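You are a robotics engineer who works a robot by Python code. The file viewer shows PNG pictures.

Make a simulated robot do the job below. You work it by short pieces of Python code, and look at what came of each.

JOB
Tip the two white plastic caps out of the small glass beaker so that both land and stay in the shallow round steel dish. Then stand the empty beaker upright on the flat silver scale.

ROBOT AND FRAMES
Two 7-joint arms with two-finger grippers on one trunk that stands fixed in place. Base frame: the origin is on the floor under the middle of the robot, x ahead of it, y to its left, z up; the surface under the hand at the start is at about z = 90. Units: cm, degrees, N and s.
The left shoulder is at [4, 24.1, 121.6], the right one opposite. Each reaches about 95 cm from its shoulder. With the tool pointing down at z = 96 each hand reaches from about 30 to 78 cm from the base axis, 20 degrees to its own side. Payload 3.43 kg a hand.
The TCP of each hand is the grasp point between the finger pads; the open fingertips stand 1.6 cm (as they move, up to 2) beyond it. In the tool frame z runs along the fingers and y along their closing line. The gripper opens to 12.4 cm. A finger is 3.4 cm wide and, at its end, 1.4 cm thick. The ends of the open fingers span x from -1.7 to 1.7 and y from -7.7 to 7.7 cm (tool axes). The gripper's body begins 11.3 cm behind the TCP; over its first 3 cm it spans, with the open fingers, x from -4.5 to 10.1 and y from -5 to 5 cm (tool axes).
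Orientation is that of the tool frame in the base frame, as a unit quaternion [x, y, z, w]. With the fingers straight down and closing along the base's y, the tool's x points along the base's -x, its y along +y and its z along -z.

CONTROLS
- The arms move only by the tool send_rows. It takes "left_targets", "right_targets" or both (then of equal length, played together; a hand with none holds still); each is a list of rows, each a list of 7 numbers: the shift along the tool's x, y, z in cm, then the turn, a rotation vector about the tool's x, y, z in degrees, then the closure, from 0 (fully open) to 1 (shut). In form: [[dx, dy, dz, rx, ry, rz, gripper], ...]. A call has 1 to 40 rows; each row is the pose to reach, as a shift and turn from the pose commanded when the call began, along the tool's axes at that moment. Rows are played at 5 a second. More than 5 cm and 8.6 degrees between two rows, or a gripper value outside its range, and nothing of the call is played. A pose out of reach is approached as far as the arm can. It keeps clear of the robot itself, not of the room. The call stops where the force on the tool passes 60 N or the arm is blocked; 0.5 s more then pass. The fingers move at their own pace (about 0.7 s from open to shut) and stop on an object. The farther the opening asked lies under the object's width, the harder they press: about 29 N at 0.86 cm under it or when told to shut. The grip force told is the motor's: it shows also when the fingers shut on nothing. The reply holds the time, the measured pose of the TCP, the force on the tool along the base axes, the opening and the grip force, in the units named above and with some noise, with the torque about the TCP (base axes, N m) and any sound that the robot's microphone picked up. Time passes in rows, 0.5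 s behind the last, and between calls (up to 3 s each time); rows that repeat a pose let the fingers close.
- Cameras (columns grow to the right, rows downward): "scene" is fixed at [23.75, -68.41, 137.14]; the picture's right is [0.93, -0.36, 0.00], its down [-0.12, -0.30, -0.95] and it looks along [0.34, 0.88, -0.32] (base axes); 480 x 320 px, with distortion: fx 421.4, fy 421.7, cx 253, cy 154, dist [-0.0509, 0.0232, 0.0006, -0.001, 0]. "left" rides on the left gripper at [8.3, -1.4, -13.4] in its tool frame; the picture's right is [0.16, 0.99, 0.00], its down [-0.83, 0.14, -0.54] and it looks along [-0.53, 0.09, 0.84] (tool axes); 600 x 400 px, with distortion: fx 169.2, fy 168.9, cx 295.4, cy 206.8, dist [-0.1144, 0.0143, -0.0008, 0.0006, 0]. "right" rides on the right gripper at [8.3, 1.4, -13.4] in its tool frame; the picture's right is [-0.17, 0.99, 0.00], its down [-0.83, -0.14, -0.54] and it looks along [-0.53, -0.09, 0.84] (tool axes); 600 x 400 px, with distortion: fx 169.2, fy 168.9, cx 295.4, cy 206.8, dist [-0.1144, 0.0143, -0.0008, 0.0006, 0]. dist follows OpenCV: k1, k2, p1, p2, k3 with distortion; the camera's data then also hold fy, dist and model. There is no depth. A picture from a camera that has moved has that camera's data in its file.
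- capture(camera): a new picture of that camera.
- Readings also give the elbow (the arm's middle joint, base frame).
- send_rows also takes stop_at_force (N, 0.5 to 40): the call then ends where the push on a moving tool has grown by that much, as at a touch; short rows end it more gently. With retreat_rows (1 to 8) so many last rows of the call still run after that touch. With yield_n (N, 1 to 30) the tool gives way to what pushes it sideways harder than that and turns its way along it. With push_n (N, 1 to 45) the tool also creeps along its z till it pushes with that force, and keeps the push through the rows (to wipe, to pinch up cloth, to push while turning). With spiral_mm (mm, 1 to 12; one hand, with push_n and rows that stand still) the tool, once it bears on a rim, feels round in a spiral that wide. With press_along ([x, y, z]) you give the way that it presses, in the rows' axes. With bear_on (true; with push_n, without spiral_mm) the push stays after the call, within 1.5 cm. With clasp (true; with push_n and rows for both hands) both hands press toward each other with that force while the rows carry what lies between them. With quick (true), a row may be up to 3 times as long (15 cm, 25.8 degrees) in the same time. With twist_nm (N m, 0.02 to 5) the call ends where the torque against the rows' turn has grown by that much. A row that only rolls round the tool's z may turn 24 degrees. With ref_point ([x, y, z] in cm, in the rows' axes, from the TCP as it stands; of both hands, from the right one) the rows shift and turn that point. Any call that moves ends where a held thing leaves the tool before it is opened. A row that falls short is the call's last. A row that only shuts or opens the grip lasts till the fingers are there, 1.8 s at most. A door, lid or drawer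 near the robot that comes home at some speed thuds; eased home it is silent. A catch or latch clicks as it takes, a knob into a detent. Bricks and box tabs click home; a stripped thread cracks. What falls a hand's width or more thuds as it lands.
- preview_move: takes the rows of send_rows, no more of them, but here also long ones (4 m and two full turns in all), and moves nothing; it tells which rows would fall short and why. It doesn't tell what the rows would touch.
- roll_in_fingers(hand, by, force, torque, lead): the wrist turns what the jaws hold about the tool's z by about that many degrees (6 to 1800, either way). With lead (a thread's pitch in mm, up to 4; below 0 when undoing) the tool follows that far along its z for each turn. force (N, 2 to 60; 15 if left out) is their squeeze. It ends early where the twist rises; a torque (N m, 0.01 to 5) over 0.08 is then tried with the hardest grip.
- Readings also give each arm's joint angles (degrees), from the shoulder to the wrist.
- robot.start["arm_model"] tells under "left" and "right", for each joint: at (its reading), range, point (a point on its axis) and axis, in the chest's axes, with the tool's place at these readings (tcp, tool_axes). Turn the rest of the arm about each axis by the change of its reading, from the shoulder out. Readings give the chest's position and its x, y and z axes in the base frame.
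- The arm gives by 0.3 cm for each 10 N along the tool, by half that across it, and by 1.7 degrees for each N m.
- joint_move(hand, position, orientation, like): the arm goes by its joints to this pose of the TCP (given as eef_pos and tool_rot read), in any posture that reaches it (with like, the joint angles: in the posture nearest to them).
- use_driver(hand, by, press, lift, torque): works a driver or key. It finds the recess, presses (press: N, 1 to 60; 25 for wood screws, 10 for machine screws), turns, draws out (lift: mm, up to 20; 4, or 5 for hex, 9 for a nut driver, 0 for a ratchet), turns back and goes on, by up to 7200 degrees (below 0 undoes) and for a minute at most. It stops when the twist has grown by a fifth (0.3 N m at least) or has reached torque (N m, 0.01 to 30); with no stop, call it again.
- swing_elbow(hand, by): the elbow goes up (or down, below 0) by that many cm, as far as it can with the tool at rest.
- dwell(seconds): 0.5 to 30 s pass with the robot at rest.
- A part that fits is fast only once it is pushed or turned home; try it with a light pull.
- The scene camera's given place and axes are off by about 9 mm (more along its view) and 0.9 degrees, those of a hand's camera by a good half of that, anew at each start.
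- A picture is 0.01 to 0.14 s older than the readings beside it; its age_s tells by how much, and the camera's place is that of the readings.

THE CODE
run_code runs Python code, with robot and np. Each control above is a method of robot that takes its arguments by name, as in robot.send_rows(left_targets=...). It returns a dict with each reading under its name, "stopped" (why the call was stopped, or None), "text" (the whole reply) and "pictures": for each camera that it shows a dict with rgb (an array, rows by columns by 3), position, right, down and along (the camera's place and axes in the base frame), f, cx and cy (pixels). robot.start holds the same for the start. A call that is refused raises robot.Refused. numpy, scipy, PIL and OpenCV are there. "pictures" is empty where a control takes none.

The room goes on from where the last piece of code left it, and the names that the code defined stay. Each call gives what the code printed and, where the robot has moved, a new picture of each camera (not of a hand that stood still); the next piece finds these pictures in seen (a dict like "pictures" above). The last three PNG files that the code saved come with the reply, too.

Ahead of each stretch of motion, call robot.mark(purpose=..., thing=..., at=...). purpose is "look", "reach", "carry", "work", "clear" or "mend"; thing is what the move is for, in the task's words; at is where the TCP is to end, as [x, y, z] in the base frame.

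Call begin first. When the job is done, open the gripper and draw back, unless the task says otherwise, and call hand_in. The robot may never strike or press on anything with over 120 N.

Request:
begin()

```text
The code runs in /workdir/runs/start0.
time: 0.0
left_eef_pos: [34.03, 23.93, 120.29]
left_tool_rot: [-0.093, 0.996, -0.001, 0.0]
left_wrist_force: [-0.6, -0.3, 0.6]
left_wrist_torque: [0.03, 0.0, -0.03]
left_gripper_width: 12.38
left_grip_force: 0.1
left_joint angles: [117.2, 56.9, -77.7, 124.9, -109.6, 139.4, -147.5]
left_elbow: [23.57, 53.08, 132.45]
right_eef_pos: [32.71, -9.38, 128.42]
right_tool_rot: [-0.091, 0.996, 0.001, 0.0]
right_wrist_force: [-0.1, 0.3, 0.5]
right_wrist_torque: [0.04, 0.0, 0.03]
right_gripper_width: 12.4
right_grip_force: 0.2
right_joint angles: [126.8, 31.8, -77.2, 110.8, -97.2, 133.9, -151.2]
right_elbow: [29.78, -41.11, 141.79]
chest position: [-0.08, 0.03, 121.65]
chest axes: [[1.0, 0.0, 0.0], [0.0, 1.0, 0.0], [0.0, 0.0, 1.0]]
at 0 s; pictures: scene, right, left
```

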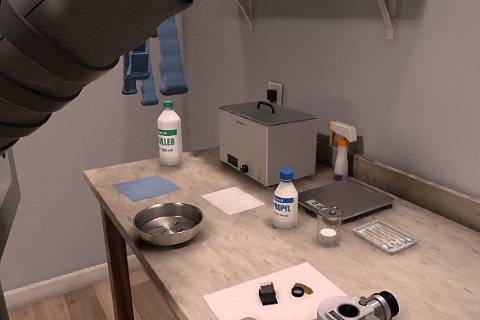

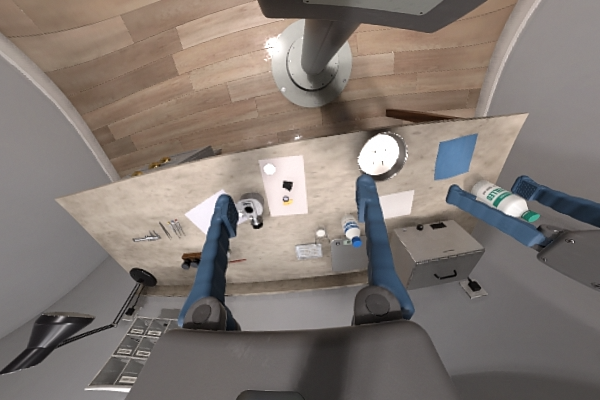

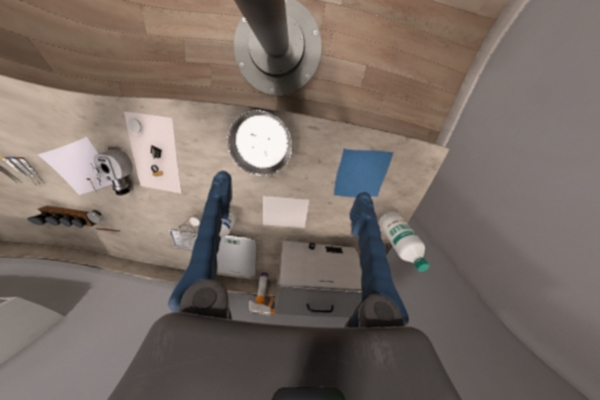

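```python
import cv2, numpy as np
from PIL import Image
print(robot.start.keys())
P=robot.start['pictures']
for k,v in P.items():
    print(k,{a:b for a,b in v.items() if a!='rgb'})
print(robot.start['arm_model'])
def crop(p,x0,y0,x1,y1,s,name):
    im=p['rgb'][y0:y1,x0:x1]
    im=cv2.resize(im,None,fx=s,fy=s,interpolation=cv2.INTER_CUBIC)
    Image.fromarray(im).save(name)
crop(P['scene'],250,150,430,270,6,'a.png')
crop(P['right'],280,120,420,290,6,'b.png')
crop(P['left'],160,90,330,300,5,'c.png')
```

```text
dict_keys(['stopped', 'text', 'time', 'left_eef_pos', 'left_tool_rot', 'left_wrist_force', 'left_wrist_torque', 'left_gripper_width', 'left_grip_force', 'left_joint angles', 'left_elbow', 'right_eef_pos', 'right_tool_rot', 'right_wrist_force', 'right_wrist_torque', 'right_gripper_width', 'right_grip_force', 'right_joint angles', 'right_elbow', 'chest position', 'chest axes', 'pictures', 'arm_model'])
scene {'position': array([ 23.75, -68.41, 137.14]), 'right': array([ 0.9314, -0.364 ,  0.    ]), 'down': array([-0.117 , -0.2994, -0.9469]), 'along': array([ 0.3446,  0.882 , -0.3215]), 'f': 421.4, 'cx': 253.0, 'cy': 154.0, 'fy': 421.7, 'dist': array([-0.0509,  0.0232,  0.0006, -0.001 ,  0.    ]), 'model': 'radial', 'age_s': 0.14}
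right {'position': array([ 24.28,  -9.62, 141.73]), 'right': array([-0.0161,  0.9999,  0.0028]), 'down': array([0.8429, 0.0121, 0.5379]), 'along': array([ 0.5377,  0.011 , -0.843 ]), 'f': 169.2, 'cx': 295.4, 'cy': 206.8, 'fy': 168.9, 'dist': array([-0.1144,  0.0143, -0.0008,  0.0006,  0.    ]), 'model': 'radial', 'age_s': 0.125}
left {'position': array([ 26.07,  20.98, 133.7 ]), 'right': array([-0.3446,  0.9387, -0.0017]), 'down': array([0.7907, 0.2912, 0.5385]), 'along': array([ 0.506 ,  0.1842, -0.8426]), 'f': 169.2, 'cx': 295.4, 'cy': 206.8, 'fy': 168.9, 'dist': array([-0.1144,  0.0143, -0.0008,  0.0006,  0.    ]), 'model': 'radial', 'age_s': 0.135}
{'left': {'at': [117.25, 56.92, -77.65, 124.85, -109.63, 139.44, -147.52], 'range': [[-66.0, 170.0], [-23.0, 147.0], [-147.0, 147.0], [2.0, 144.0], [-164.0, 164.0], [-164.0, 164.0], [-172.0, 172.0]], 'point': [[4.0, 16.83, 0.0], [4.0, 24.12, 0.0], [9.33, 33.33, 2.75], [23.74, 53.15, 10.92], [28.66, 44.59, 15.98], [34.08, 23.86, 23.24], [34.08, 23.85, 17.74]], 'axis': [[0.0, -1.0, 0.0], [-0.4579, 0.0, 0.889], [-0.4852, -0.8379, -0.2499], [0.6066, -0.1167, -0.7864], [-0.2395, 0.9164, -0.3207], [0.3221, 0.8046, 0.4989], [0.0003, 0.0015, 1.0]], 'slides': [False, False, False, False, False, False, False], 'tcp': [34.07, 23.82, -1.26], 'tool_axes': [[-0.9827, -0.185, 0.0006], [-0.185, 0.9828, -0.0014], [-0.0003, -0.0015, -1.0]]}, 'right': {'at': [126.81, 31.8, -77.24, 110.85, -97.22, 133.91, -151.21], 'range': [[-66.0, 170.0], [-23.0, 147.0], [-147.0, 147.0], [2.0, 144.0], [-164.0, 164.0], [-164.0, 164.0], [-172.0, 172.0]], 'point': [[4.0, -16.84, 0.0], [4.0, -24.13, 0.0], [11.48, -29.91, 5.59], [29.8, -40.83, 20.16], [32.29, -31.21, 25.08], [32.72, -9.44, 31.23], [32.71, -9.43, 25.73]], 'axis': [[0.0, -1.0, 0.0], [0.5991, 0.0,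 -0.8007], [0.6805, -0.5269, 0.5092], [-0.6775, -0.1877, 0.7112], [0.0187, 0.9622, 0.2718], [-0.5486, 0.6713, -0.4984], [-0.0007, 0.002, -1.0]], 'slides': [False, False, False, False, False, False, False], 'tcp': [32.7, -9.39, 6.73], 'tool_axes': [[-0.9833, -0.1821, 0.0003], [-0.1821, 0.9833, 0.0021], [-0.0007, 0.002, -1.0]]}}
at 0 s; pictures: a.png, b.png, c.png
```

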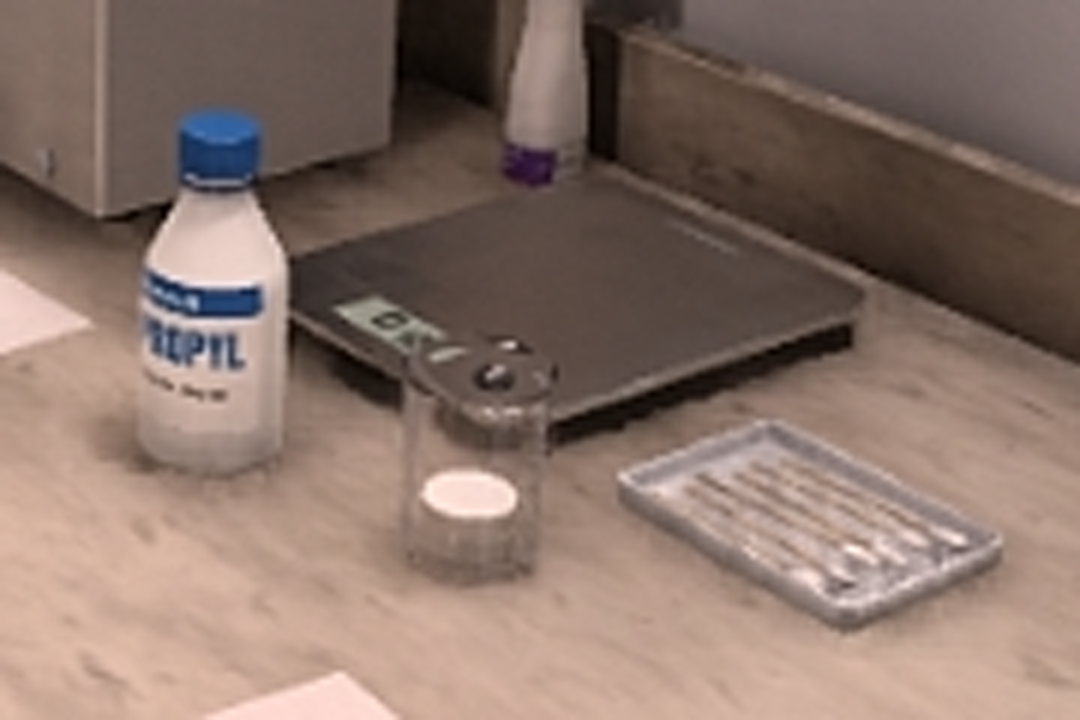

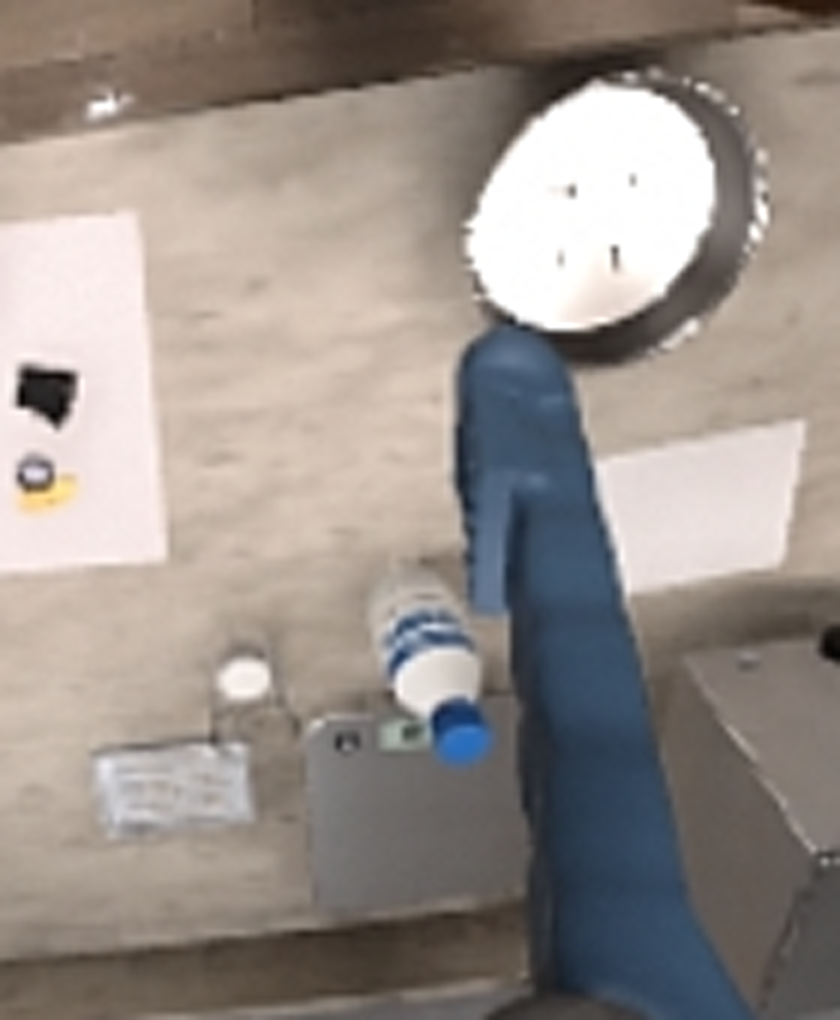

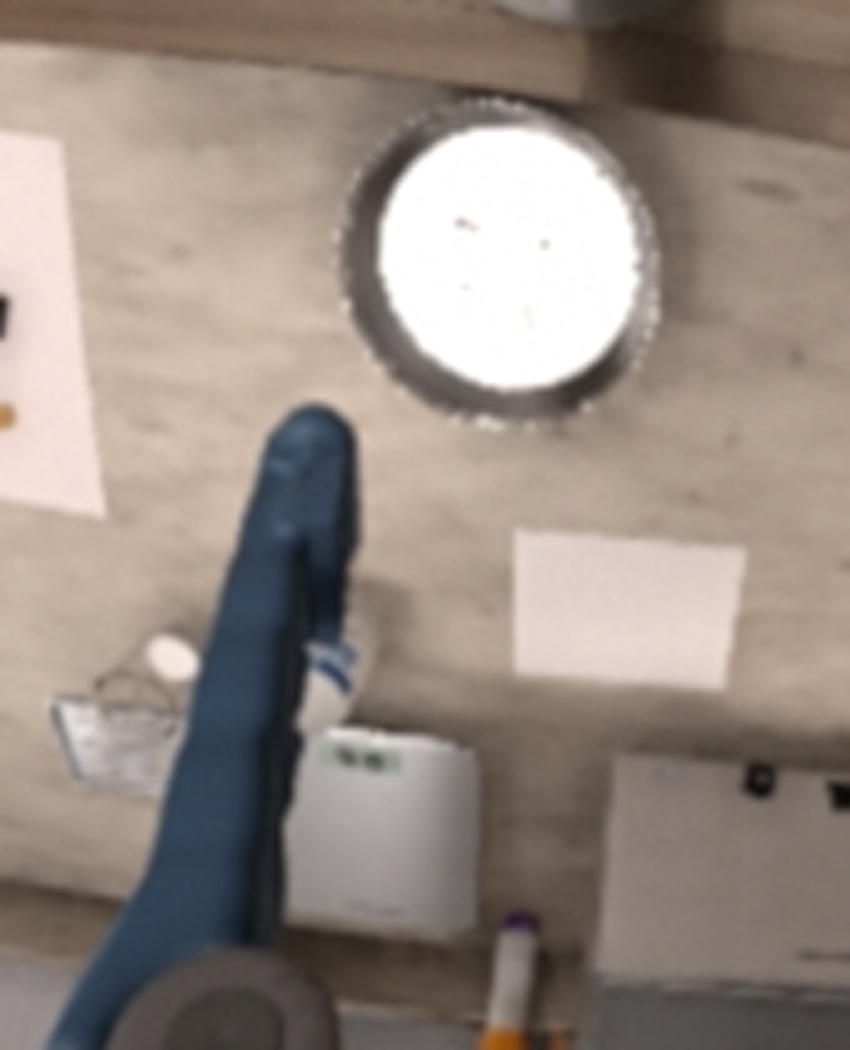

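```python
from scipy.spatial.transform import Rotation as Rot, Slerp
def KD(p): return np.array([[p['f'],0,p['cx']],[0,p['fy'],p['cy']],[0,0,1]]),np.array(p['dist'],float)
def Rc(p): return np.array([p['right'],p['down'],p['along']],float).T
def ray(p,u,v):
    K,D=KD(p)
    q=cv2.undistortPointsIter(np.array([[[u,v]]],float),K,D,None,None,(3,100,1e-9))[0,0]
    d=Rc(p)@np.array([q[0],q[1],1]);return np.array(p['position'],float),d/np.linalg.norm(d)
def onz(p,u,v,z):
    o,d=ray(p,u,v);return o+d*(z-o[2])/d[2]
def proj(p,X):
    K,D=KD(p);X=np.atleast_2d(np.array(X,float))
    Xc=(X-p['position'])@Rc(p)
    return cv2.projectPoints(Xc,np.zeros(3),np.zeros(3),K,D)[0][:,0]
def tri(*obs):
    A=np.zeros((3,3));b=np.zeros(3);L=[]
    for p,u,v in obs:
        o,d=ray(p,u,v);M=np.eye(3)-np.outer(d,d);A+=M;b+=M@o;L.append((M,o))
    X=np.linalg.solve(A,b);return X.round(2),[round(float(np.linalg.norm(M@(X-o))),2) for M,o in L]
S,R_,L_=P['scene'],P['right'],P['left']
def a(x,y):return (S,250+(x+.5)/6-.5,150+(y+.5)/6-.5)
def b(x,y):return (R_,280+(x+.5)/6-.5,120+(y+.5)/6-.5)
def c(x,y):return (L_,160+(x+.5)/5-.5,90+(y+.5)/5-.5)
print('cap top',tri(a(469,493),b(243,678),c(174,657)))
print('bottle cap',tri(a(220,127),b(463,742)))
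print('paper corner',tri(a(343,672),b(166,562),c(105,517)))
print('paper2 corner',tri(a(94,324),c(515,674)))
print('tray',tri(a(620,480),b(245,743)), tri(a(845,615),b(95,752),c(52,700)), tri(a(1000,545),b(108,836),c(78,783)))
print('scale', tri(a(866,295),b(318,908)), tri(a(540,425),b(308,718)), tri(a(590,165),c(475,930)))
print('button',tri(a(495,377),b(347,741)))
crop(S,120,185,220,260,9,'a.png')
crop(S,305,195,355,255,16,'b.png')
crop(R_,300,215,345,260,20,'c.png')
```

```text
cap top (array([68.12,  0.96, 91.72]), [0.24, 0.11, 0.17])
bottle cap (array([ 62.61,  10.83, 103.25]), [0.11, 0.11])
paper corner (array([60.19, -4.57, 89.71]), [0.07, 0.12, 0.13])
paper2 corner (array([62.72, 22.75, 89.91]), [0.06, 0.06])
tray (array([75.4 ,  1.91, 90.4 ]), [0.12, 0.12]) (array([77.16, -8.75, 90.1 ]), [0.38, 0.47, 0.1]) (array([85.46, -7.35, 90.35]), [0.15, 0.22, 0.12])
scale (array([92.66,  9.4 , 91.76]), [0.24, 0.24]) (array([73.95,  6.14, 90.39]), [0.83, 0.83]) (array([89.65, 26.02, 91.75]), [0.44, 0.44])
button (array([73.91,  8.66, 91.79]), [0.18, 0.18])
at 0 s; pictures: a.png, b.png, c.png
```

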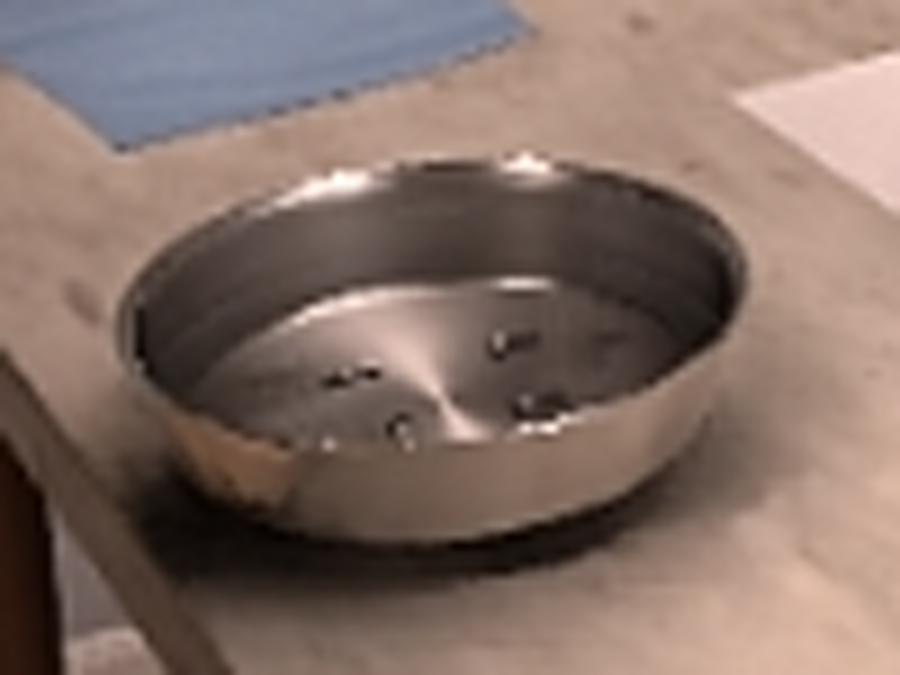

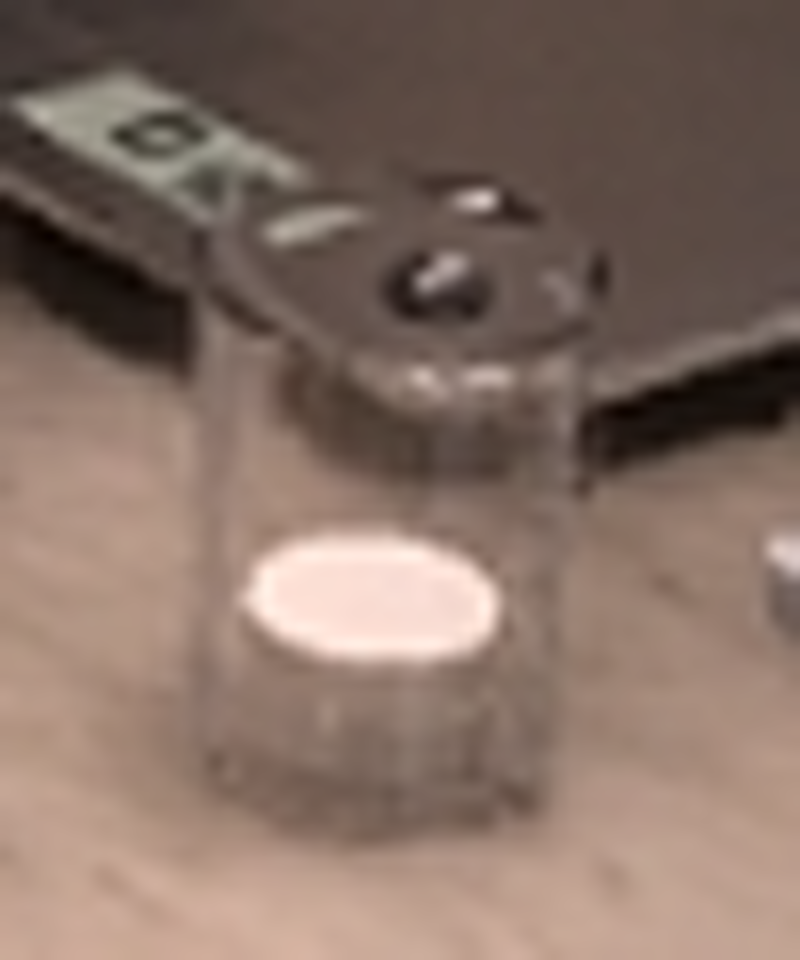

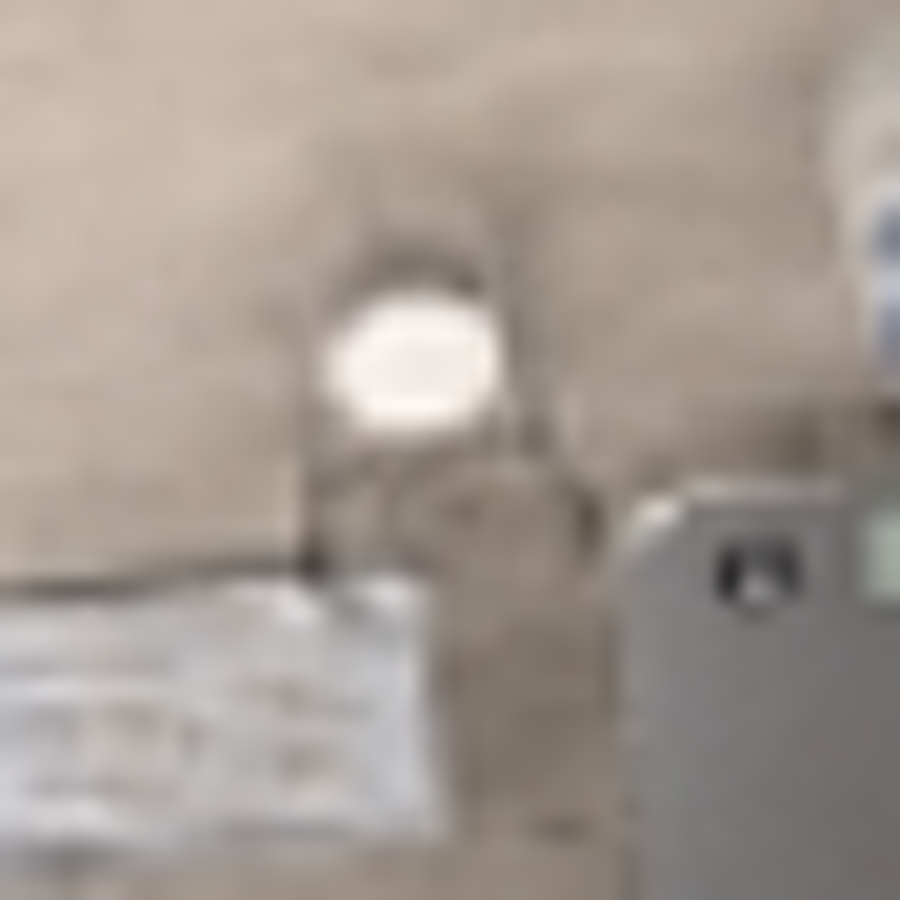

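```python
def avg(cam,n=6):
    ps=[robot.capture(camera=cam)['pictures'][cam] for _ in range(n)]
    p=dict(ps[-1]);p['rgb']=np.mean([q['rgb'].astype(float) for q in ps],0).round().astype(np.uint8)
    for k in('position','right','down','along'):p[k]=np.mean([q[k] for q in ps],0)
    return p
S2,R2,L2=avg('scene'),avg('right'),avg('left')
from scipy.optimize import least_squares
def px(x0,y0,s,pts):return [(x0+(x+.5)/s-.5,y0+(y+.5)/s-.5) for x,y in pts]
rimS=px(120,185,9,[(118,330),(160,255),(260,203),(345,178),(440,160),(525,160),(640,180),(720,225),(748,275),(700,350),(620,400),(540,425),(420,445),(320,447),(220,428),(150,385)])
rimL=px(160,90,5,[(500,101),(420,122),(365,175),(340,255),(355,330),(410,392),(490,424),(585,408),(645,345),(660,270),(635,190),(575,125)])
rimR=px(280,120,6,[(640,74),(700,88),(748,125),(767,200),(745,275),(690,335),(468,250)])
def res(q):
    return [np.linalg.norm(onz(p,u,v,q[2])[:2]-q[:2])-q[3] for p,pts in((S,rimS),(L_,rimL),(R_,rimR)) for u,v in pts]
f=least_squares(res,[42,14,93,7.5]);print('dish rim',f.x.round(2),np.std(f.fun).round(2))
crop(S2,0,0,480,320,2.5,'a.png')
crop(S2,305,195,355,255,16,'b.png')
crop(R2,200,130,420,300,5,'c.png')
```

```text
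dish rim [36.91 16.16 94.1   7.47] 0.25
at 0 s; pictures: a.png, b.png, c.png
```

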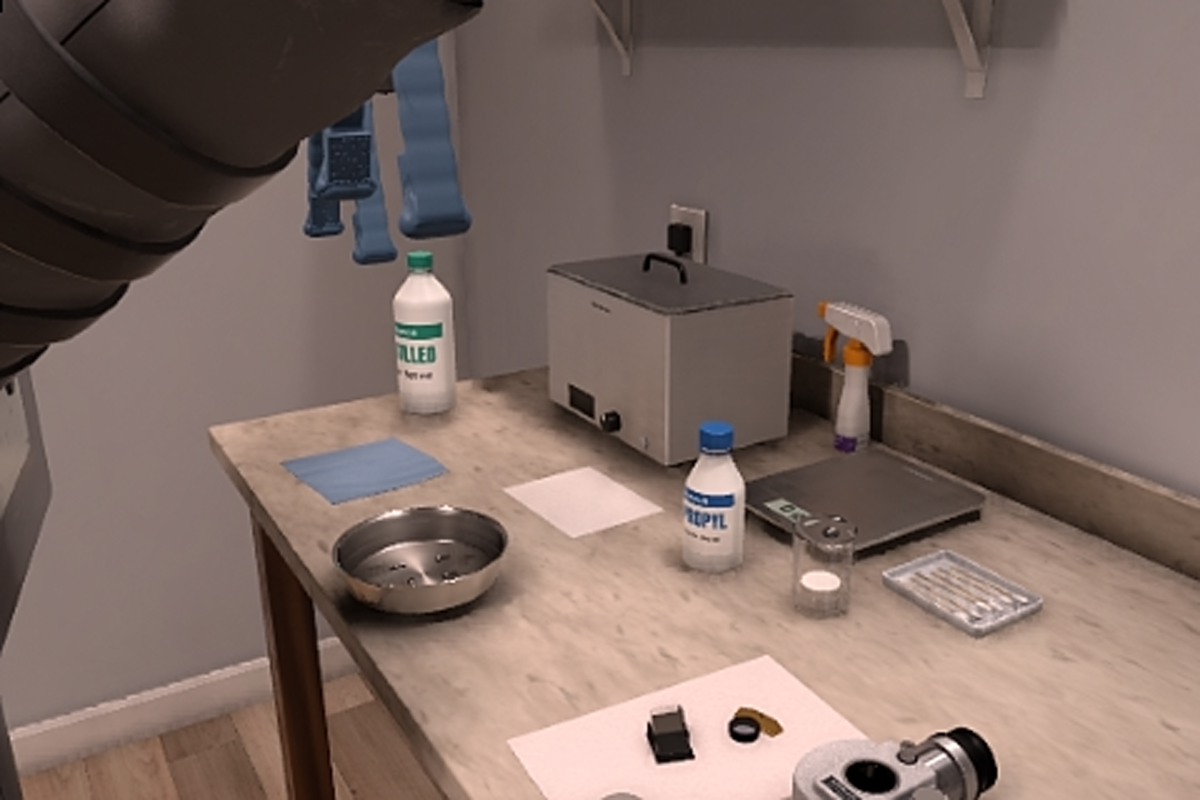

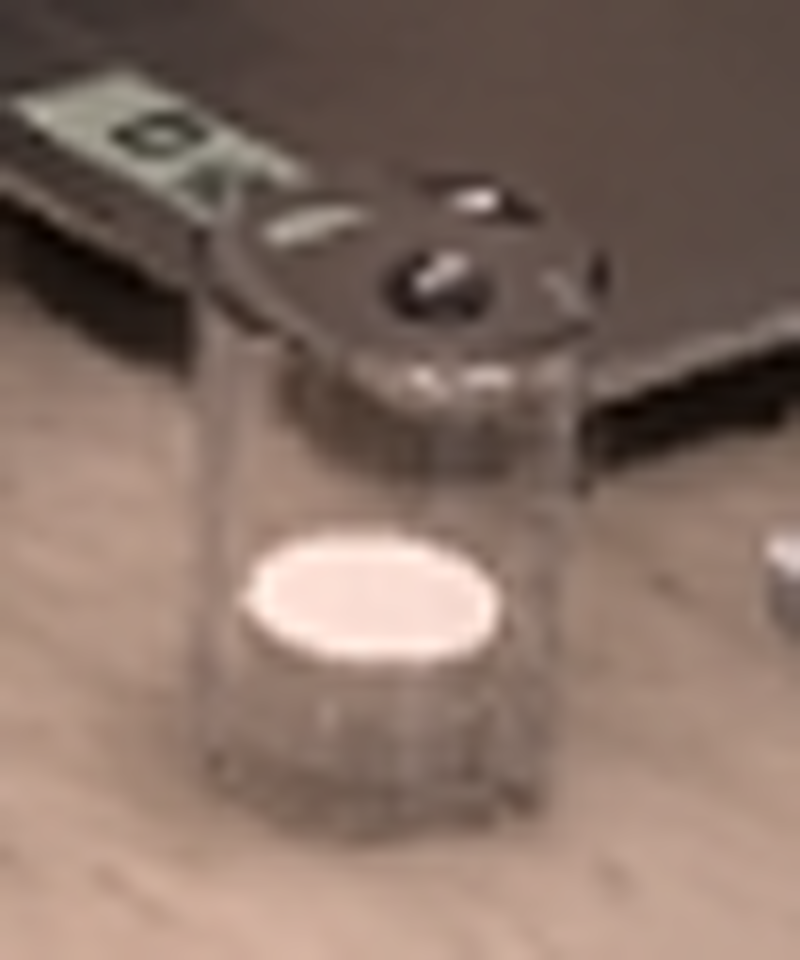

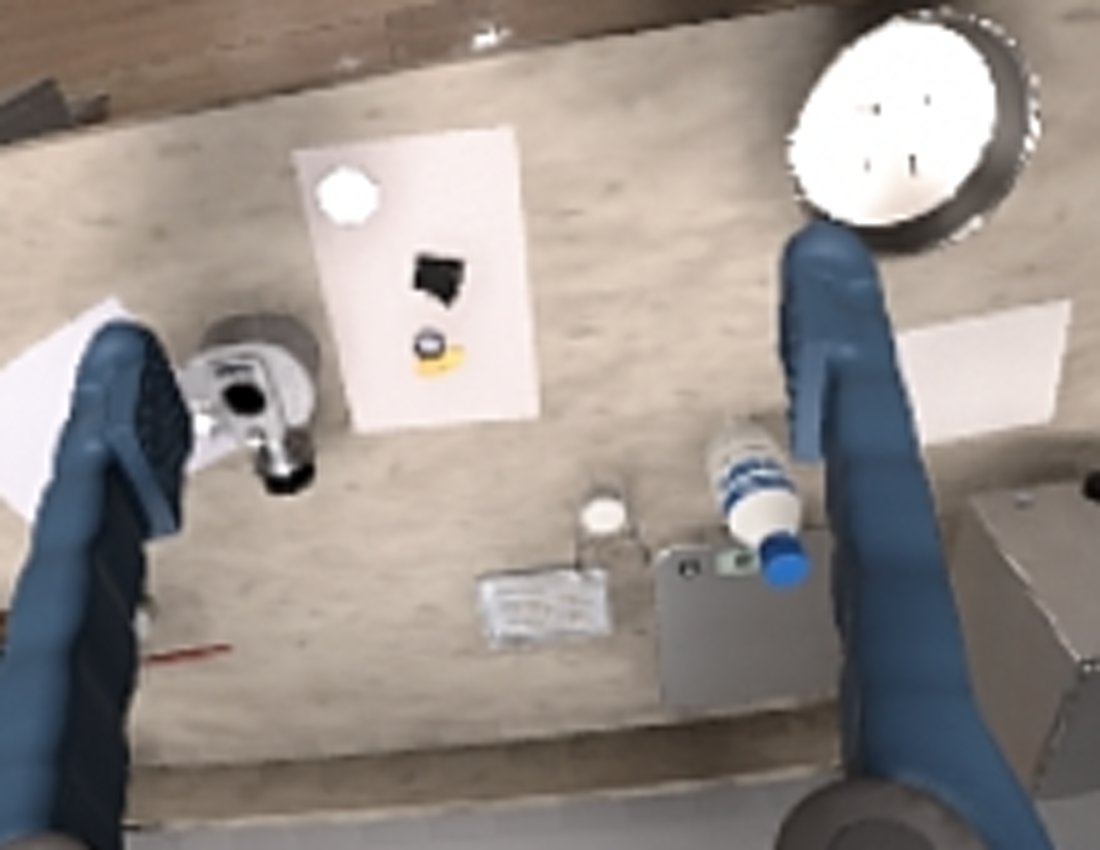

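```python
def a2(x,y):return (S2,(x+.5)/2.5-.5,(y+.5)/2.5-.5)
def c2(x,y):return (R2,200+(x+.5)/5-.5,130+(y+.5)/5-.5)
print('cube top',tri(a2(665,712),c2(440,283)),'ring',tri(a2(743,724),c2(430,345)))
print('scope hole',tri(a2(871,775),c2(245,398)),'eyepiece',tri(a2(975,755),c2(287,478)))
print('cleaner corner top',tri(a2(668,317),c2(1088,662)))
print('spray nozzle',onz(*a2(848,450),89.7))
for n,o in dict(s1=a(866,295),s2=a(545,425),s3=a(590,165),s4=b(318,908),s5=b(306,716),s6=c(478,740),s7=c(475,932)).items():print(n,onz(*o,91.7).round(1))
print('beaker base', onz(S2,305+380/16,195+755/16,89.7))
for z in(96,96.5,97,97.5):print(z,onz(S2,305+405/16-.5,195+278/16-.5,z).round(2),onz(R2,300+455/20-.5,215+545/20-.5,z).round(2))
AM=robot.start['arm_model']['right'];CH=np.array([0,0,121.65])
def fk(q):
    R=np.eye(3);t=np.zeros(3);pts=[];axs=[]
    for i in range(7):
        p=np.array(AM['point'][i]);ax=np.array(AM['axis'][i]);ax=ax/np.linalg.norm(ax)
        pts.append(R@p+t+CH);axs.append(R@ax)
        Ri=Rot.from_rotvec(ax*np.radians(q[i]-AM['at'][i])).as_matrix()
        t=t+R@(p-Ri@p);R=R@Ri
    return R@np.array(AM['tcp'])+t+CH,R@np.array(AM['tool_axes']).T,np.array(pts),np.array(axs)
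RG=np.array(AM['range'])
def ik(q,p,R):
    q=np.array(q,float)
    for _ in range(60):
        x,Rq,pts,axs=fk(q)
        e=np.r_[(p-x)/30,Rot.from_matrix(R@Rq.T).as_rotvec()]
        if np.linalg.norm(e)<1e-4:break
        J=np.r_[np.cross(axs,x-pts).T/30,axs.T]
        q=np.clip(q+np.degrees(J.T@np.linalg.solve(J@J.T+1e-3*np.eye(6),e)),RG[:,0],RG[:,1])
    return q,np.linalg.norm(e)
def ori(psi,e,rho=0):
    psi,e=np.radians([psi,e])
    z=np.array([np.cos(e)*np.cos(psi),np.cos(e)*np.sin(psi),-np.sin(e)]);x=np.array([np.sin(e)*np.cos(psi),np.sin(e)*np.sin(psi),np.cos(e)])
    return np.array([x,np.cross(z,x),z]).T@Rot.from_euler('z',rho,degrees=True).as_matrix()
q0=np.array(robot.start['right_joint angles'])
def simk(q,keys,n=20):
    for A,B in zip(keys[:-1],keys[1:]):
        worst=0
        for s in np.linspace(0,1,n+1)[1:]:
            k=np.array(A)*(1-s)+np.array(B)*s;q,e=ik(q,k[:3],ori(*k[3:]));worst=max(worst,e)
        print(B,q.round(0),'elbow',fk(q)[2][3].round(0),'wrist',fk(q)[2][5].round(0),round(worst,3))
    return q
print(ori(10.5,90,-180).round(2))
for sg in(1,-1):
    print(sg)
    simk(q0,[[32.7,-9.4,128.4,10.5,90,-180],[58,-1,101,12,22,0],[68.2,1,93.7,12,22,0],[66,0,101,12,22,0],[42,12,101,55,22,0],[38,17,99,60,30,sg*100],[38,18,99,60,25,sg*175],[45,8,105,50,22,0],[70,-2,108,30,22,0],[81,15,96,35,22,0]])
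```

```text
cube top (array([ 48.19, -11.63,  92.14]), [0.13, 0.13]) ring (array([ 53.94, -12.45,  90.14]), [0.11, 0.11])
scope hole (array([ 56.02, -24.88,  94.33]), [0.26, 0.26]) eyepiece (array([ 65.07, -23.46,  91.94]), [0.43, 0.43])
cleaner corner top (array([ 66.77,  31.37, 108.07]), [0.09, 0.09])
spray nozzle [89.76425393 30.30181914 89.7       ]
s1 [93.2  9.8 91.7]
s2 [73.9  4.8 91.7]
s3 [90.5 26.9 91.7]
s4 [92.3  9.4 91.7]
s5 [71.4  5.5 91.7]
s6 [67.6 21.7 91.7]
s7 [89.2 26.  91.7]
beaker base [68.26710657  0.29482966 89.7       ]
96 [69.17  2.09 96.  ] [68.8   1.24 96.  ]
96.5 [68.62  1.24 96.5 ] [68.31  1.12 96.5 ]
97 [68.07  0.38 97.  ] [67.83  1.   97.  ]
97.5 [67.51 -0.48 97.5 ] [67.34  0.88 97.5 ]
[[-0.98 -0.18  0.  ]
 [-0.18  0.98  0.  ]
 [-0.    0.   -1.  ]]
1
[58, -1, 101, 12, 22, 0] [ 134.  -20. -147.  125. -164.   73.  154.] elbow [ 30. -10. 143.] wrist [ 32.  -1. 111.] 0.299
[68.2, 1, 93.7, 12, 22, 0] [ 114.  -11. -147.  100. -164.   66.  140.] elbow [ 38. -15. 134.] wrist [ 43.   2. 106.] 0.374
[66, 0, 101, 12, 22, 0] [ 124.   -7. -147.  110. -164.   65.  138.] elbow [ 35. -18. 140.] wrist [ 42.  -1. 112.] 0.369
[42, 12, 101, 55, 22, 0] [ 142.  -23. -147.  144. -164.  116.  172.] elbow [ 26.  -8. 146.] wrist [ 24.  -7. 113.] 1.701
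[38, 17, 99, 60, 30, 100] [  92.   15. -111.  134. -164.   67.  172.] elbow [ 40. -30. 122.] wrist [ 26.  -2. 112.] 1.623
[38, 18, 99, 60, 25, 175] [  32.   14.  -63.  134. -164.   80.  172.] elbow [ 24. -30.  92.] wrist [ 27.  -3. 110.] 0.473
[45, 8, 105, 50, 22, 0] [ 152.  -23. -147.  144. -164.   99.  172.] elbow [ 22.  -8. 150.] wrist [ 25.  -7. 116.] 1.353
[70, -2, 108, 30, 22, 0] [  77.   36.  -80.  105. -164.   53.   45.] elbow [ 35. -43. 115.] wrist [ 50. -13. 117.] 1.271
[81, 15, 96, 35, 22, 0] [  71.    0.  -81.   50. -156.   24.   37.] elbow [ 39. -21. 110.] wrist [ 62.   2. 105.] 0.073
-1
[58, -1, 101, 12, 22, 0] [ 134.  -20. -147.  125. -164.   73.  154.] elbow [ 30. -10. 143.] wrist [ 32.  -1. 111.] 0.299
[68.2, 1, 93.7, 12, 22, 0] [ 114.  -11. -147.  100. -164.   66.  140.] elbow [ 38. -15. 134.] wrist [ 43.   2. 106.] 0.374
[66, 0, 101, 12, 22, 0] [ 124.   -7. -147.  110. -164.   65.  138.] elbow [ 35. -18. 140.] wrist [ 42.  -1. 112.] 0.369
[42, 12, 101, 55, 22, 0] [ 142.  -23. -147.  144. -164.  116.  172.] elbow [ 26.  -8. 146.] wrist [ 24.  -7. 113.] 1.701
[38, 17, 99, 60, 30, -100] [ 147.  -23. -142.  144. -164.   88.   65.] elbow [ 24.  -8. 148.] wrist [ 23.  -5. 115.] 2.079
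[38, 18, 99, 60, 25, -175] [ 129.  -23. -138.  144. -164.  133.  -23.] elbow [ 31.  -8. 140.] wrist [ 19.  -4. 110.] 2.443
[45, 8, 105, 50, 22, 0] [ 152.  -23. -147.  144. -164.   99.  172.] elbow [ 22.  -8. 150.] wrist [ 25.  -7. 116.] 2.062
[70, -2, 108, 30, 22, 0] [  77.   36.  -80.  105. -164.   53.   45.] elbow [ 35. -43. 115.] wrist [ 50. -13. 117.] 1.271
[81, 15, 96, 35, 22, 0] [  71.    0.  -81.   50. -156.   24.   37.] elbow [ 39. -21. 110.] wrist [ 62.   2. 105.] 0.073
at 0 s; pictures: none, as the robot has not moved
```

```python
rng=np.random.default_rng(0)
def sols(p,R,n=120):
    out=[]
    for _ in range(n):
        q=rng.uniform(RG[:,0],RG[:,1]);q[:4]=[rng.uniform(0,120),rng.uniform(0,70),rng.uniform(-100,0),90]
        q,e=ik(q,np.array(p,float),R)
        if e<2e-3:out.append(q)
    return out
def show(k):
    s=sols(k[:3],ori(*k[3:]),60);print(k)
    for sg in(1,-1):
        t=sorted([q for q in s if q[5]*sg>0],key=lambda q:fk(q)[2][3][2])
        for i in sorted(set(np.linspace(0,len(t)-1,4).astype(int))) if t else []:
            print('   ',t[i].round(0),fk(t[i])[2][3].round(0))
np.set_printoptions(suppress=True,linewidth=150)
for k in([68.2,1,93.7,12,22,0],[68.2,1,93.7,35,25,0],[37,18,100,75,25,0],[37,18,99,75,25,160],[37,18,99,75,25,-160],[81,15,96,35,25,0]):show(k)
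```

```text
[68.2, 1, 93.7, 12, 22, 0]
    [ 18. -13. -20.  99. 147.  62.  -8.] [ 18. -15.  89.]
    [ 15. -23. -12.  99. 148.  58. -20.] [16. -9. 90.]
    [ 31.   8. -44.  99. 148.  70.  21.] [ 25. -27.  91.]
    [ 59.  22. -81.  99. 155.  76.  57.] [ 34. -35. 104.]
    [  22.   -5.  -28.   99.    2.  -65. -142.] [ 20. -19.  89.]
    [ 51.  20. -71.  99.  15. -75. -90.] [ 32. -34. 100.]
    [  76.   22. -102.   99.   23.  -77.  -62.] [ 38. -35. 112.]
    [ 108.   -1. -147.   99.   32.  -70.  -16.] [ 40. -22. 130.]
[68.2, 1, 93.7, 35, 25, 0]
    [  95.   24. -126.   98.  164.   38.  105.] [ 38. -37. 123.]
    [  95.   24. -127.   98.  164.   38.  106.] [ 39. -37. 123.]
    [  98.   22. -131.   98.  161.   39.  112.] [ 39. -36. 124.]
    [ 22. -13.  -7.  98.  39. -73. 172.] [ 20. -15.  90.]
    [ 21. -22.   1.  98.  37. -77. 163.] [ 19. -11.  91.]
    [  43.   24.  -54.   98.   37.  -51. -139.] [ 29. -37.  98.]
    [ 103.   18. -139.   98.   -3.  -41.  -35.] [ 39. -33. 127.]
[37, 18, 100, 75, 25, 0]
    [  38.   18.  -63.  129. -161.   68.   -6.] [ 27. -33.  95.]
    [  58.   24.  -81.  129. -162.   53.   19.] [ 34. -36. 104.]
    [ 100.   16. -121.  129.  164.   39.   93.] [ 40. -32. 126.]
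    [ 116.    4. -135.  129.  142.   46.  125.] [ 38. -24. 135.]
    [  10.   -7.  -37.  129.   65.  -99. -172.] [ 13. -18.  87.]
    [  40.   19.  -64.  129.   56.  -66. -148.] [ 28. -33.  95.]
    [  81.   23. -102.  129.   28.  -42. -104.] [ 38. -36. 115.]
    [ 125.   -7. -143.  129.  -19.  -56.   -8.] [ 35. -18. 140.]
[37, 18, 99, 75, 25, 160]
    [  25.   11.  -52.  128. -164.   78.  136.] [ 21. -28.  90.]
    [  34.   16.  -60.  128. -161.   69.  149.] [ 25. -32.  93.]
    [  49.   23.  -74.  128. -161.   57.  169.] [ 31. -35. 100.]
    [  97.   16. -120.  128.  164.   39. -110.] [ 40. -32. 125.]
    [  -2.  -23.  -28.  128.   64. -112.  -25.] [ 6. -8. 88.]
    [ 23.   9. -49. 128.  61. -81.  -2.] [ 20. -27.  89.]
    [ 66.  25. -91. 128.  38. -47.  38.] [ 36. -37. 108.]
    [ 106.   11. -128.  128.   -7.  -42.  110.] [ 40. -28. 130.]
[37, 18, 99, 75, 25, -160]
    [  34.   16.  -59.  128. -161.   70. -172.] [ 25. -32.  93.]
    [  34.   16.  -59.  128. -161.   70. -172.] [ 25. -32.  93.]
    [  97.   16. -120.  128.  164.   39.  -70.] [ 40. -32. 125.]
    [  97.   16. -120.  128.  164.   39.  -70.] [ 40. -32. 125.]
    [ 18.   4. -45. 128.  62. -86.  34.] [ 18. -25.  88.]
    [ 39.  19. -64. 128.  55. -65.  50.] [ 27. -33.  95.]
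    [ 59.  24. -84. 128.  44. -51.  70.] [ 34. -36. 104.]
    [ 124.   -9. -145.  128.  -19.  -58. -167.] [ 35. -17. 140.]
[81, 15, 96, 35, 25, 0]
    [  56.   -9.  -40.   49. -164.   40.   -8.] [ 35. -16. 104.]
    [  56.   -9.  -40.   49. -164.   40.   -8.] [ 35. -16. 104.]
    [  70.   -1.  -78.   49. -150.   28.   26.] [ 39. -21. 110.]
    [  91.   -5. -128.   49. -163.   13.   99.] [ 40. -18. 120.]
    [ 51. -21. -11.  49.  26. -46. 172.] [ 32. -11. 102.]
    [  55.  -12.  -34.   49.   34.  -41. -172.] [ 34. -15. 103.]
    [  81.   -1. -102.   49.   42.  -20. -116.] [ 40. -21. 115.]
    [  97.  -12. -147.   49.   -8.  -12.  -23.] [ 40. -15. 123.]
at 0 s; pictures: none, as the robot has not moved
```

```python
pre=np.array([57,-2,102.]);Rpre=ori(15,22)
for seed in([76,22,-102,110,23,-77,-62],[60,22,-80,110,23,-77,-75],[90,20,-115,110,23,-77,-50]):
    q1,e=ik(seed,pre,Rpre);print(q1.round(0),e)
    for s in np.linspace(0,1,11):
        x,R,pts,_=fk(q0*(1-s)+q1*s);print('  ',round(s,1),x.round(0),'z',R[:,2].round(2),'x',R[:,0].round(2),'wr',pts[5].round(0),'el',pts[3].round(0))
q1,e=ik([76,22,-102,110,23,-77,-62],pre,Rpre)
simk(q1,[[57,-2,102,15,22,0],[68.2,1,93.7,15,22,0],[64,-1,101,20,22,0],[42,12,101,65,22,0],[37,17,99,75,30,100],[37,19,99,75,25,175],[48,6,105,55,22,0],[72,0,106,30,22,0],[81,15,96,35,22,0]])
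```

```text
[ 79.  32. -98. 128.  35. -96. -59.] 8.406960746985388e-07
   0.0 [ 33.  -9. 128.] z [-0.  0. -1.] x [-0.98 -0.18  0.  ] wr [ 33.  -9. 153.] el [ 30. -41. 142.]
   0.1 [ 33.  -4. 125.] z [-0.08  0.21 -0.97] x [-0.97 -0.25  0.03] wr [ 35.  -9. 149.] el [ 31. -41. 139.]
   0.2 [ 32.   3. 123.] z [-0.21  0.45 -0.87] x [-0.96 -0.25  0.1 ] wr [ 37.  -9. 145.] el [ 33. -41. 137.]
   0.3 [ 31.   8. 124.] z [-0.3   0.68 -0.66] x [-0.95 -0.21  0.22] wr [ 39.  -8. 140.] el [ 34. -41. 134.]
   0.4 [ 32.  13. 126.] z [-0.31  0.87 -0.4 ] x [-0.9  -0.13  0.41] wr [ 40.  -8. 136.] el [ 35. -41. 132.]
   0.5 [ 36.  16. 128.] z [-0.17  0.98 -0.13] x [-0.77 -0.05  0.63] wr [ 40.  -8. 131.] el [ 36. -41. 129.]
   0.6 [ 42.  17. 128.] z [0.08 1.   0.04] x [-0.57  0.01  0.82] wr [ 40.  -8. 127.] el [ 36. -41. 126.]
   0.7 [ 49.  15. 125.] z [0.38 0.92 0.08] x [-0.3   0.05  0.95] wr [ 40.  -8. 123.] el [ 37. -41. 123.]
   0.8 [ 55.  11. 118.] z [ 0.66  0.75 -0.02] x [-0.03  0.06  1.  ] wr [ 38.  -8. 119.] el [ 37. -41. 121.]
   0.9 [ 57.   5. 110.] z [ 0.83  0.52 -0.2 ] x [0.19 0.07 0.98] wr [ 37.  -8. 115.] el [ 36. -41. 118.]
   1.0 [ 57.  -2. 102.] z [ 0.9   0.24 -0.37] x [0.36 0.1  0.93] wr [ 35.  -8. 111.] el [ 36. -41. 115.]
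[ 60.  32. -79. 128.  31. -98. -76.] 4.837404915356309e-07
   0.0 [ 33.  -9. 128.] z [-0.  0. -1.] x [-0.98 -0.18  0.  ] wr [ 33.  -9. 153.] el [ 30. -41. 142.]
   0.1 [ 33.  -3. 125.] z [-0.09  0.24 -0.97] x [-0.96 -0.29  0.02] wr [ 35.  -9. 149.] el [ 32. -41. 139.]
   0.2 [ 32.   3. 124.] z [-0.23  0.5  -0.84] x [-0.94 -0.33  0.06] wr [ 38.  -9. 144.] el [ 34. -41. 135.]
   0.3 [ 31.   9. 125.] z [-0.34  0.73 -0.6 ] x [-0.94 -0.3   0.16] wr [ 39.  -9. 140.] el [ 35. -41. 132.]
   0.4 [ 32.  14. 129.] z [-0.34  0.9  -0.28] x [-0.92 -0.24  0.32] wr [ 40.  -8. 136.] el [ 36. -41. 128.]
   0.5 [ 36.  16. 131.] z [-0.19  0.98  0.02] x [-0.83 -0.17  0.53] wr [ 40.  -8. 131.] el [ 37. -41. 124.]
   0.6 [ 42.  16. 132.] z [0.09 0.97 0.21] x [-0.67 -0.1   0.74] wr [ 40.  -8. 127.] el [ 37. -41. 121.]
   0.7 [ 50.  14. 128.] z [0.41 0.88 0.24] x [-0.42 -0.04  0.9 ] wr [ 40.  -8. 122.] el [ 36. -41. 117.]
   0.8 [ 56.   9. 121.] z [0.69 0.71 0.1 ] x [-0.14 -0.    0.99] wr [ 39.  -8. 118.] el [ 36. -41. 113.]
   0.9 [ 58.   4. 111.] z [ 0.86  0.49 -0.13] x [0.13 0.04 0.99] wr [ 37.  -8. 115.] el [ 34. -41. 109.]
   1.0 [ 57.  -2. 102.] z [ 0.9   0.24 -0.37] x [0.36 0.1  0.93] wr [ 35.  -8. 111.] el [ 33. -41. 106.]
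[  92.   29. -112.  128.   37.  -94.  -47.] 7.678386476953736e-07
   0.0 [ 33.  -9. 128.] z [-0.  0. -1.] x [-0.98 -0.18  0.  ] wr [ 33.  -9. 153.] el [ 30. -41. 142.]
   0.1 [ 33.  -4. 125.] z [-0.08  0.19 -0.98] x [-0.97 -0.22  0.03] wr [ 35.  -9. 149.] el [ 31. -41. 140.]
   0.2 [ 32.   2. 123.] z [-0.19  0.41 -0.89] x [-0.97 -0.2   0.12] wr [ 37.  -8. 145.] el [ 32. -40. 138.]
   0.3 [ 31.   8. 123.] z [-0.29  0.64 -0.72] x [-0.96 -0.13  0.27] wr [ 38.  -7. 140.] el [ 33. -40. 136.]
   0.4 [ 32.  13. 124.] z [-0.29  0.82 -0.49] x [-0.88 -0.04  0.47] wr [ 39.  -7. 136.] el [ 34. -40. 135.]
   0.5 [ 35.  16. 125.] z [-0.18  0.95 -0.26] x [-0.72  0.05  0.69] wr [ 40.  -7. 131.] el [ 35. -40. 133.]
   0.6 [ 41.  17. 125.] z [ 0.06  0.99 -0.1 ] x [-0.48  0.11  0.87] wr [ 40.  -7. 127.] el [ 36. -40. 130.]
   0.7 [ 48.  16. 121.] z [ 0.35  0.94 -0.06] x [-0.21  0.14  0.97] wr [ 39.  -7. 123.] el [ 37. -40. 128.]
   0.8 [ 53.  12. 116.] z [ 0.62  0.77 -0.13] x [0.05 0.12 0.99] wr [ 38.  -7. 119.] el [ 37. -40. 126.]
   0.9 [ 57.   5. 109.] z [ 0.81  0.53 -0.26] x [0.24 0.1  0.96] wr [ 37.  -7. 115.] el [ 37. -40. 124.]
   1.0 [ 57.  -2. 102.] z [ 0.9   0.24 -0.37] x [0.36 0.1  0.93] wr [ 35.  -8. 111.] el [ 37. -39. 122.]
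[68.2, 1, 93.7, 15, 22, 0] [  76.   23. -103.   99.   21.  -72.  -64.] elbow [ 38. -36. 113.] wrist [ 46.  -5. 103.] 0.0
[64, -1, 101, 20, 22, 0] [  84.   32. -102.  115.   28.  -73.  -68.] elbow [ 36. -41. 117.] wrist [ 43.  -9. 110.] 0.0
[42, 12, 101, 65, 22, 0] [  87.   31. -110.  132.   13.  -43.  -85.] elbow [ 37. -41. 119.] wrist [ 32.  -9. 110.] 0.0
[37, 17, 99, 75, 30, 100] [ 67.  25. -88. 129.  49. -53. -26.] elbow [ 36. -36. 108.] wrist [ 32.  -3. 111.] 0.0
[37, 19, 99, 75, 25, 175] [ 44.  19. -69. 127.  52. -62.  30.] elbow [ 29. -33.  97.] wrist [ 31.  -2. 109.] 0.0
[48, 6, 105, 55, 22, 0] [  93.   39. -108.  133.   21.  -44.  -84.] elbow [ 34. -45. 122.] wrist [ 35. -13. 114.] 0.0
[72, 0, 106, 30, 22, 0] [  96.   30. -108.   99.   30.  -42.  -83.] elbow [ 37. -40. 124.] wrist [ 52. -11. 115.] 0.0
[81, 15, 96, 35, 22, 0] [  83.   -1. -111.   50.   23.  -17.  -90.] elbow [ 40. -20. 116.] wrist [ 62.   2. 105.] 0.0
at 0 s; pictures: none, as the robot has not moved
```

```python
def handpts(w=7.7):
    P=[]
    for z in np.linspace(1.6,-11.3,7):
        for x in(-1.7,1.7):
            for y in(-w,w):P.append([x,y,z])
    for z in(-11.3,-14.3,-17):
        for x in(-4.5,3,10.1):
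            for y in(-5,0,5):P.append([x,y,z])
    for z in(-20,-24.5,-28):
        for t in np.arange(0,6.28,.785):P.append([6*np.cos(t),6*np.sin(t),z])
    return np.array(P)
HP=handpts()
LH=HP@Rot.from_quat(robot.start['left_tool_rot']).as_matrix().T+robot.start['left_eef_pos']
from scipy.spatial.distance import cdist
def jpath(qa,qb):
    xa,xb=fk(qa)[0],fk(qb)[0];u=(xb-xa);Ln=np.linalg.norm(u);u/=Ln
    dev=0;cl=99;ln=0;xp=xa
    for s in np.linspace(0,1,41):
        x,R,_,_=fk(qa*(1-s)+qb*s);t=np.clip((x-xa)@u,0,Ln);dev=max(dev,np.linalg.norm(x-xa-t*u))
        cl=min(cl,cdist(HP@R.T+x,LH).min()) if s>.15 else cl;ln+=np.linalg.norm(x-xp);xp=x
    return round(dev,1),round(cl,1),round(ln,1),round(Ln,1)
for k in([60,-4.7,102,35,25],[62,-4.5,104,40,25],[61,-7,104,45,25],[62,-9,106,50,28],[62,-14,108,45,28],[63,-3,106,35,30]):
    for seed in([60,22,-80,110,23,-57,-95],[80,22,-102,110,23,-57,-75],[100,20,-125,110,10,-50,-50]):
        q1,e=ik(seed,np.array(k[:3],float),ori(*k[3:]));print(k,q1.round(0),fk(q1)[2][3].round(0),jpath(q0,q1))
```

```text
[60, -4.7, 102, 35, 25] [  69.   47.  -81.  122.   36.  -54. -106.] [ 30. -49. 112.] (np.float64(20.4), np.float64(3.6), np.float64(70.7), np.float64(38.3))
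[60, -4.7, 102, 35, 25] [  90.   46. -106.  122.   26.  -48.  -85.] [ 32. -48. 121.] (np.float64(18.7), np.float64(3.1), np.float64(62.4), np.float64(38.3))
[60, -4.7, 102, 35, 25] [ 111.   37. -132.  122.   11.  -45.  -55.] [ 34. -44. 131.] (np.float64(17.6), np.float64(3.1), np.float64(56.3), np.float64(38.3))
[62, -4.5, 104, 40, 25] [  75.   47.  -84.  117.   44.  -44. -115.] [ 30. -49. 115.] (np.float64(20.1), np.float64(4.7), np.float64(70.4), np.float64(38.4))
[62, -4.5, 104, 40, 25] [  96.   45. -110.  117.   29.  -36.  -93.] [ 32. -48. 123.] (np.float64(17.8), np.float64(3.7), np.float64(60.8), np.float64(38.4))
[62, -4.5, 104, 40, 25] [ 114.   37. -133.  117.    6.  -33.  -58.] [ 33. -44. 132.] (np.float64(16.0), np.float64(4.7), np.float64(53.5), np.float64(38.4))
[61, -7, 104, 45, 25] [  80.   53.  -90.  117.   49.  -33. -126.] [ 28. -51. 117.] (np.float64(18.2), np.float64(6.3), np.float64(67.5), np.float64(37.4))
[61, -7, 104, 45, 25] [ 100.   50. -115.  117.   27.  -24.  -99.] [ 30. -50. 125.] (np.float64(15.6), np.float64(5.8), np.float64(56.6), np.float64(37.4))
[61, -7, 104, 45, 25] [ 115.   43. -134.  117.   -4.  -22.  -59.] [ 31. -47. 132.] (np.float64(13.5), np.float64(7.6), np.float64(48.7), np.float64(37.4))
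[62, -9, 106, 50, 28] [  93.   54. -101.  112.   74.  -24. -151.] [ 28. -52. 122.] (np.float64(19.6), np.float64(8.7), np.float64(72.7), np.float64(36.9))
[62, -9, 106, 50, 28] [ 115.   47. -129.  112.   39.   -8. -113.] [ 29. -49. 131.] (np.float64(14.7), np.float64(6.7), np.float64(56.0), np.float64(36.9))
[62, -9, 106, 50, 28] [ 120.   44. -137.  112.   -7.   -6.  -64.] [ 29. -48. 134.] (np.float64(11.6), np.float64(9.8), np.float64(45.7), np.float64(36.9))
[62, -14, 108, 45, 28] [  90.   60.  -93.  115.   78.  -31. -151.] [ 25. -54. 121.] (np.float64(20.1), np.float64(10.4), np.float64(75.2), np.float64(36.0))
[62, -14, 108, 45, 28] [ 120.   53. -132.  115.   51.  -10. -123.] [ 26. -52. 132.] (np.float64(14.8), np.float64(8.0), np.float64(58.7), np.float64(36.0))
[62, -14, 108, 45, 28] [ 128.   48. -143.  115.   -2.   -7.  -68.] [ 26. -50. 135.] (np.float64(11.6), np.float64(11.1), np.float64(45.6), np.float64(36.0))
[63, -3, 106, 35, 30] [  78.   41.  -81.  115.   54.  -59. -111.] [ 33. -46. 116.] (np.float64(23.6), np.float64(3.5), np.float64(77.8), np.float64(38.2))
[63, -3, 106, 35, 30] [ 101.   40. -109.  115.   45.  -46.  -94.] [ 34. -45. 126.] (np.float64(21.0), np.float64(1.9), np.float64(67.9), np.float64(38.2))
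[63, -3, 106, 35, 30] [ 121.   29. -135.  115.   24.  -35.  -61.] [ 33. -40. 137.] (np.float64(18.7), np.float64(1.8), np.float64(58.7), np.float64(38.2))
at 0 s; pictures: none, as the robot has not moved
```

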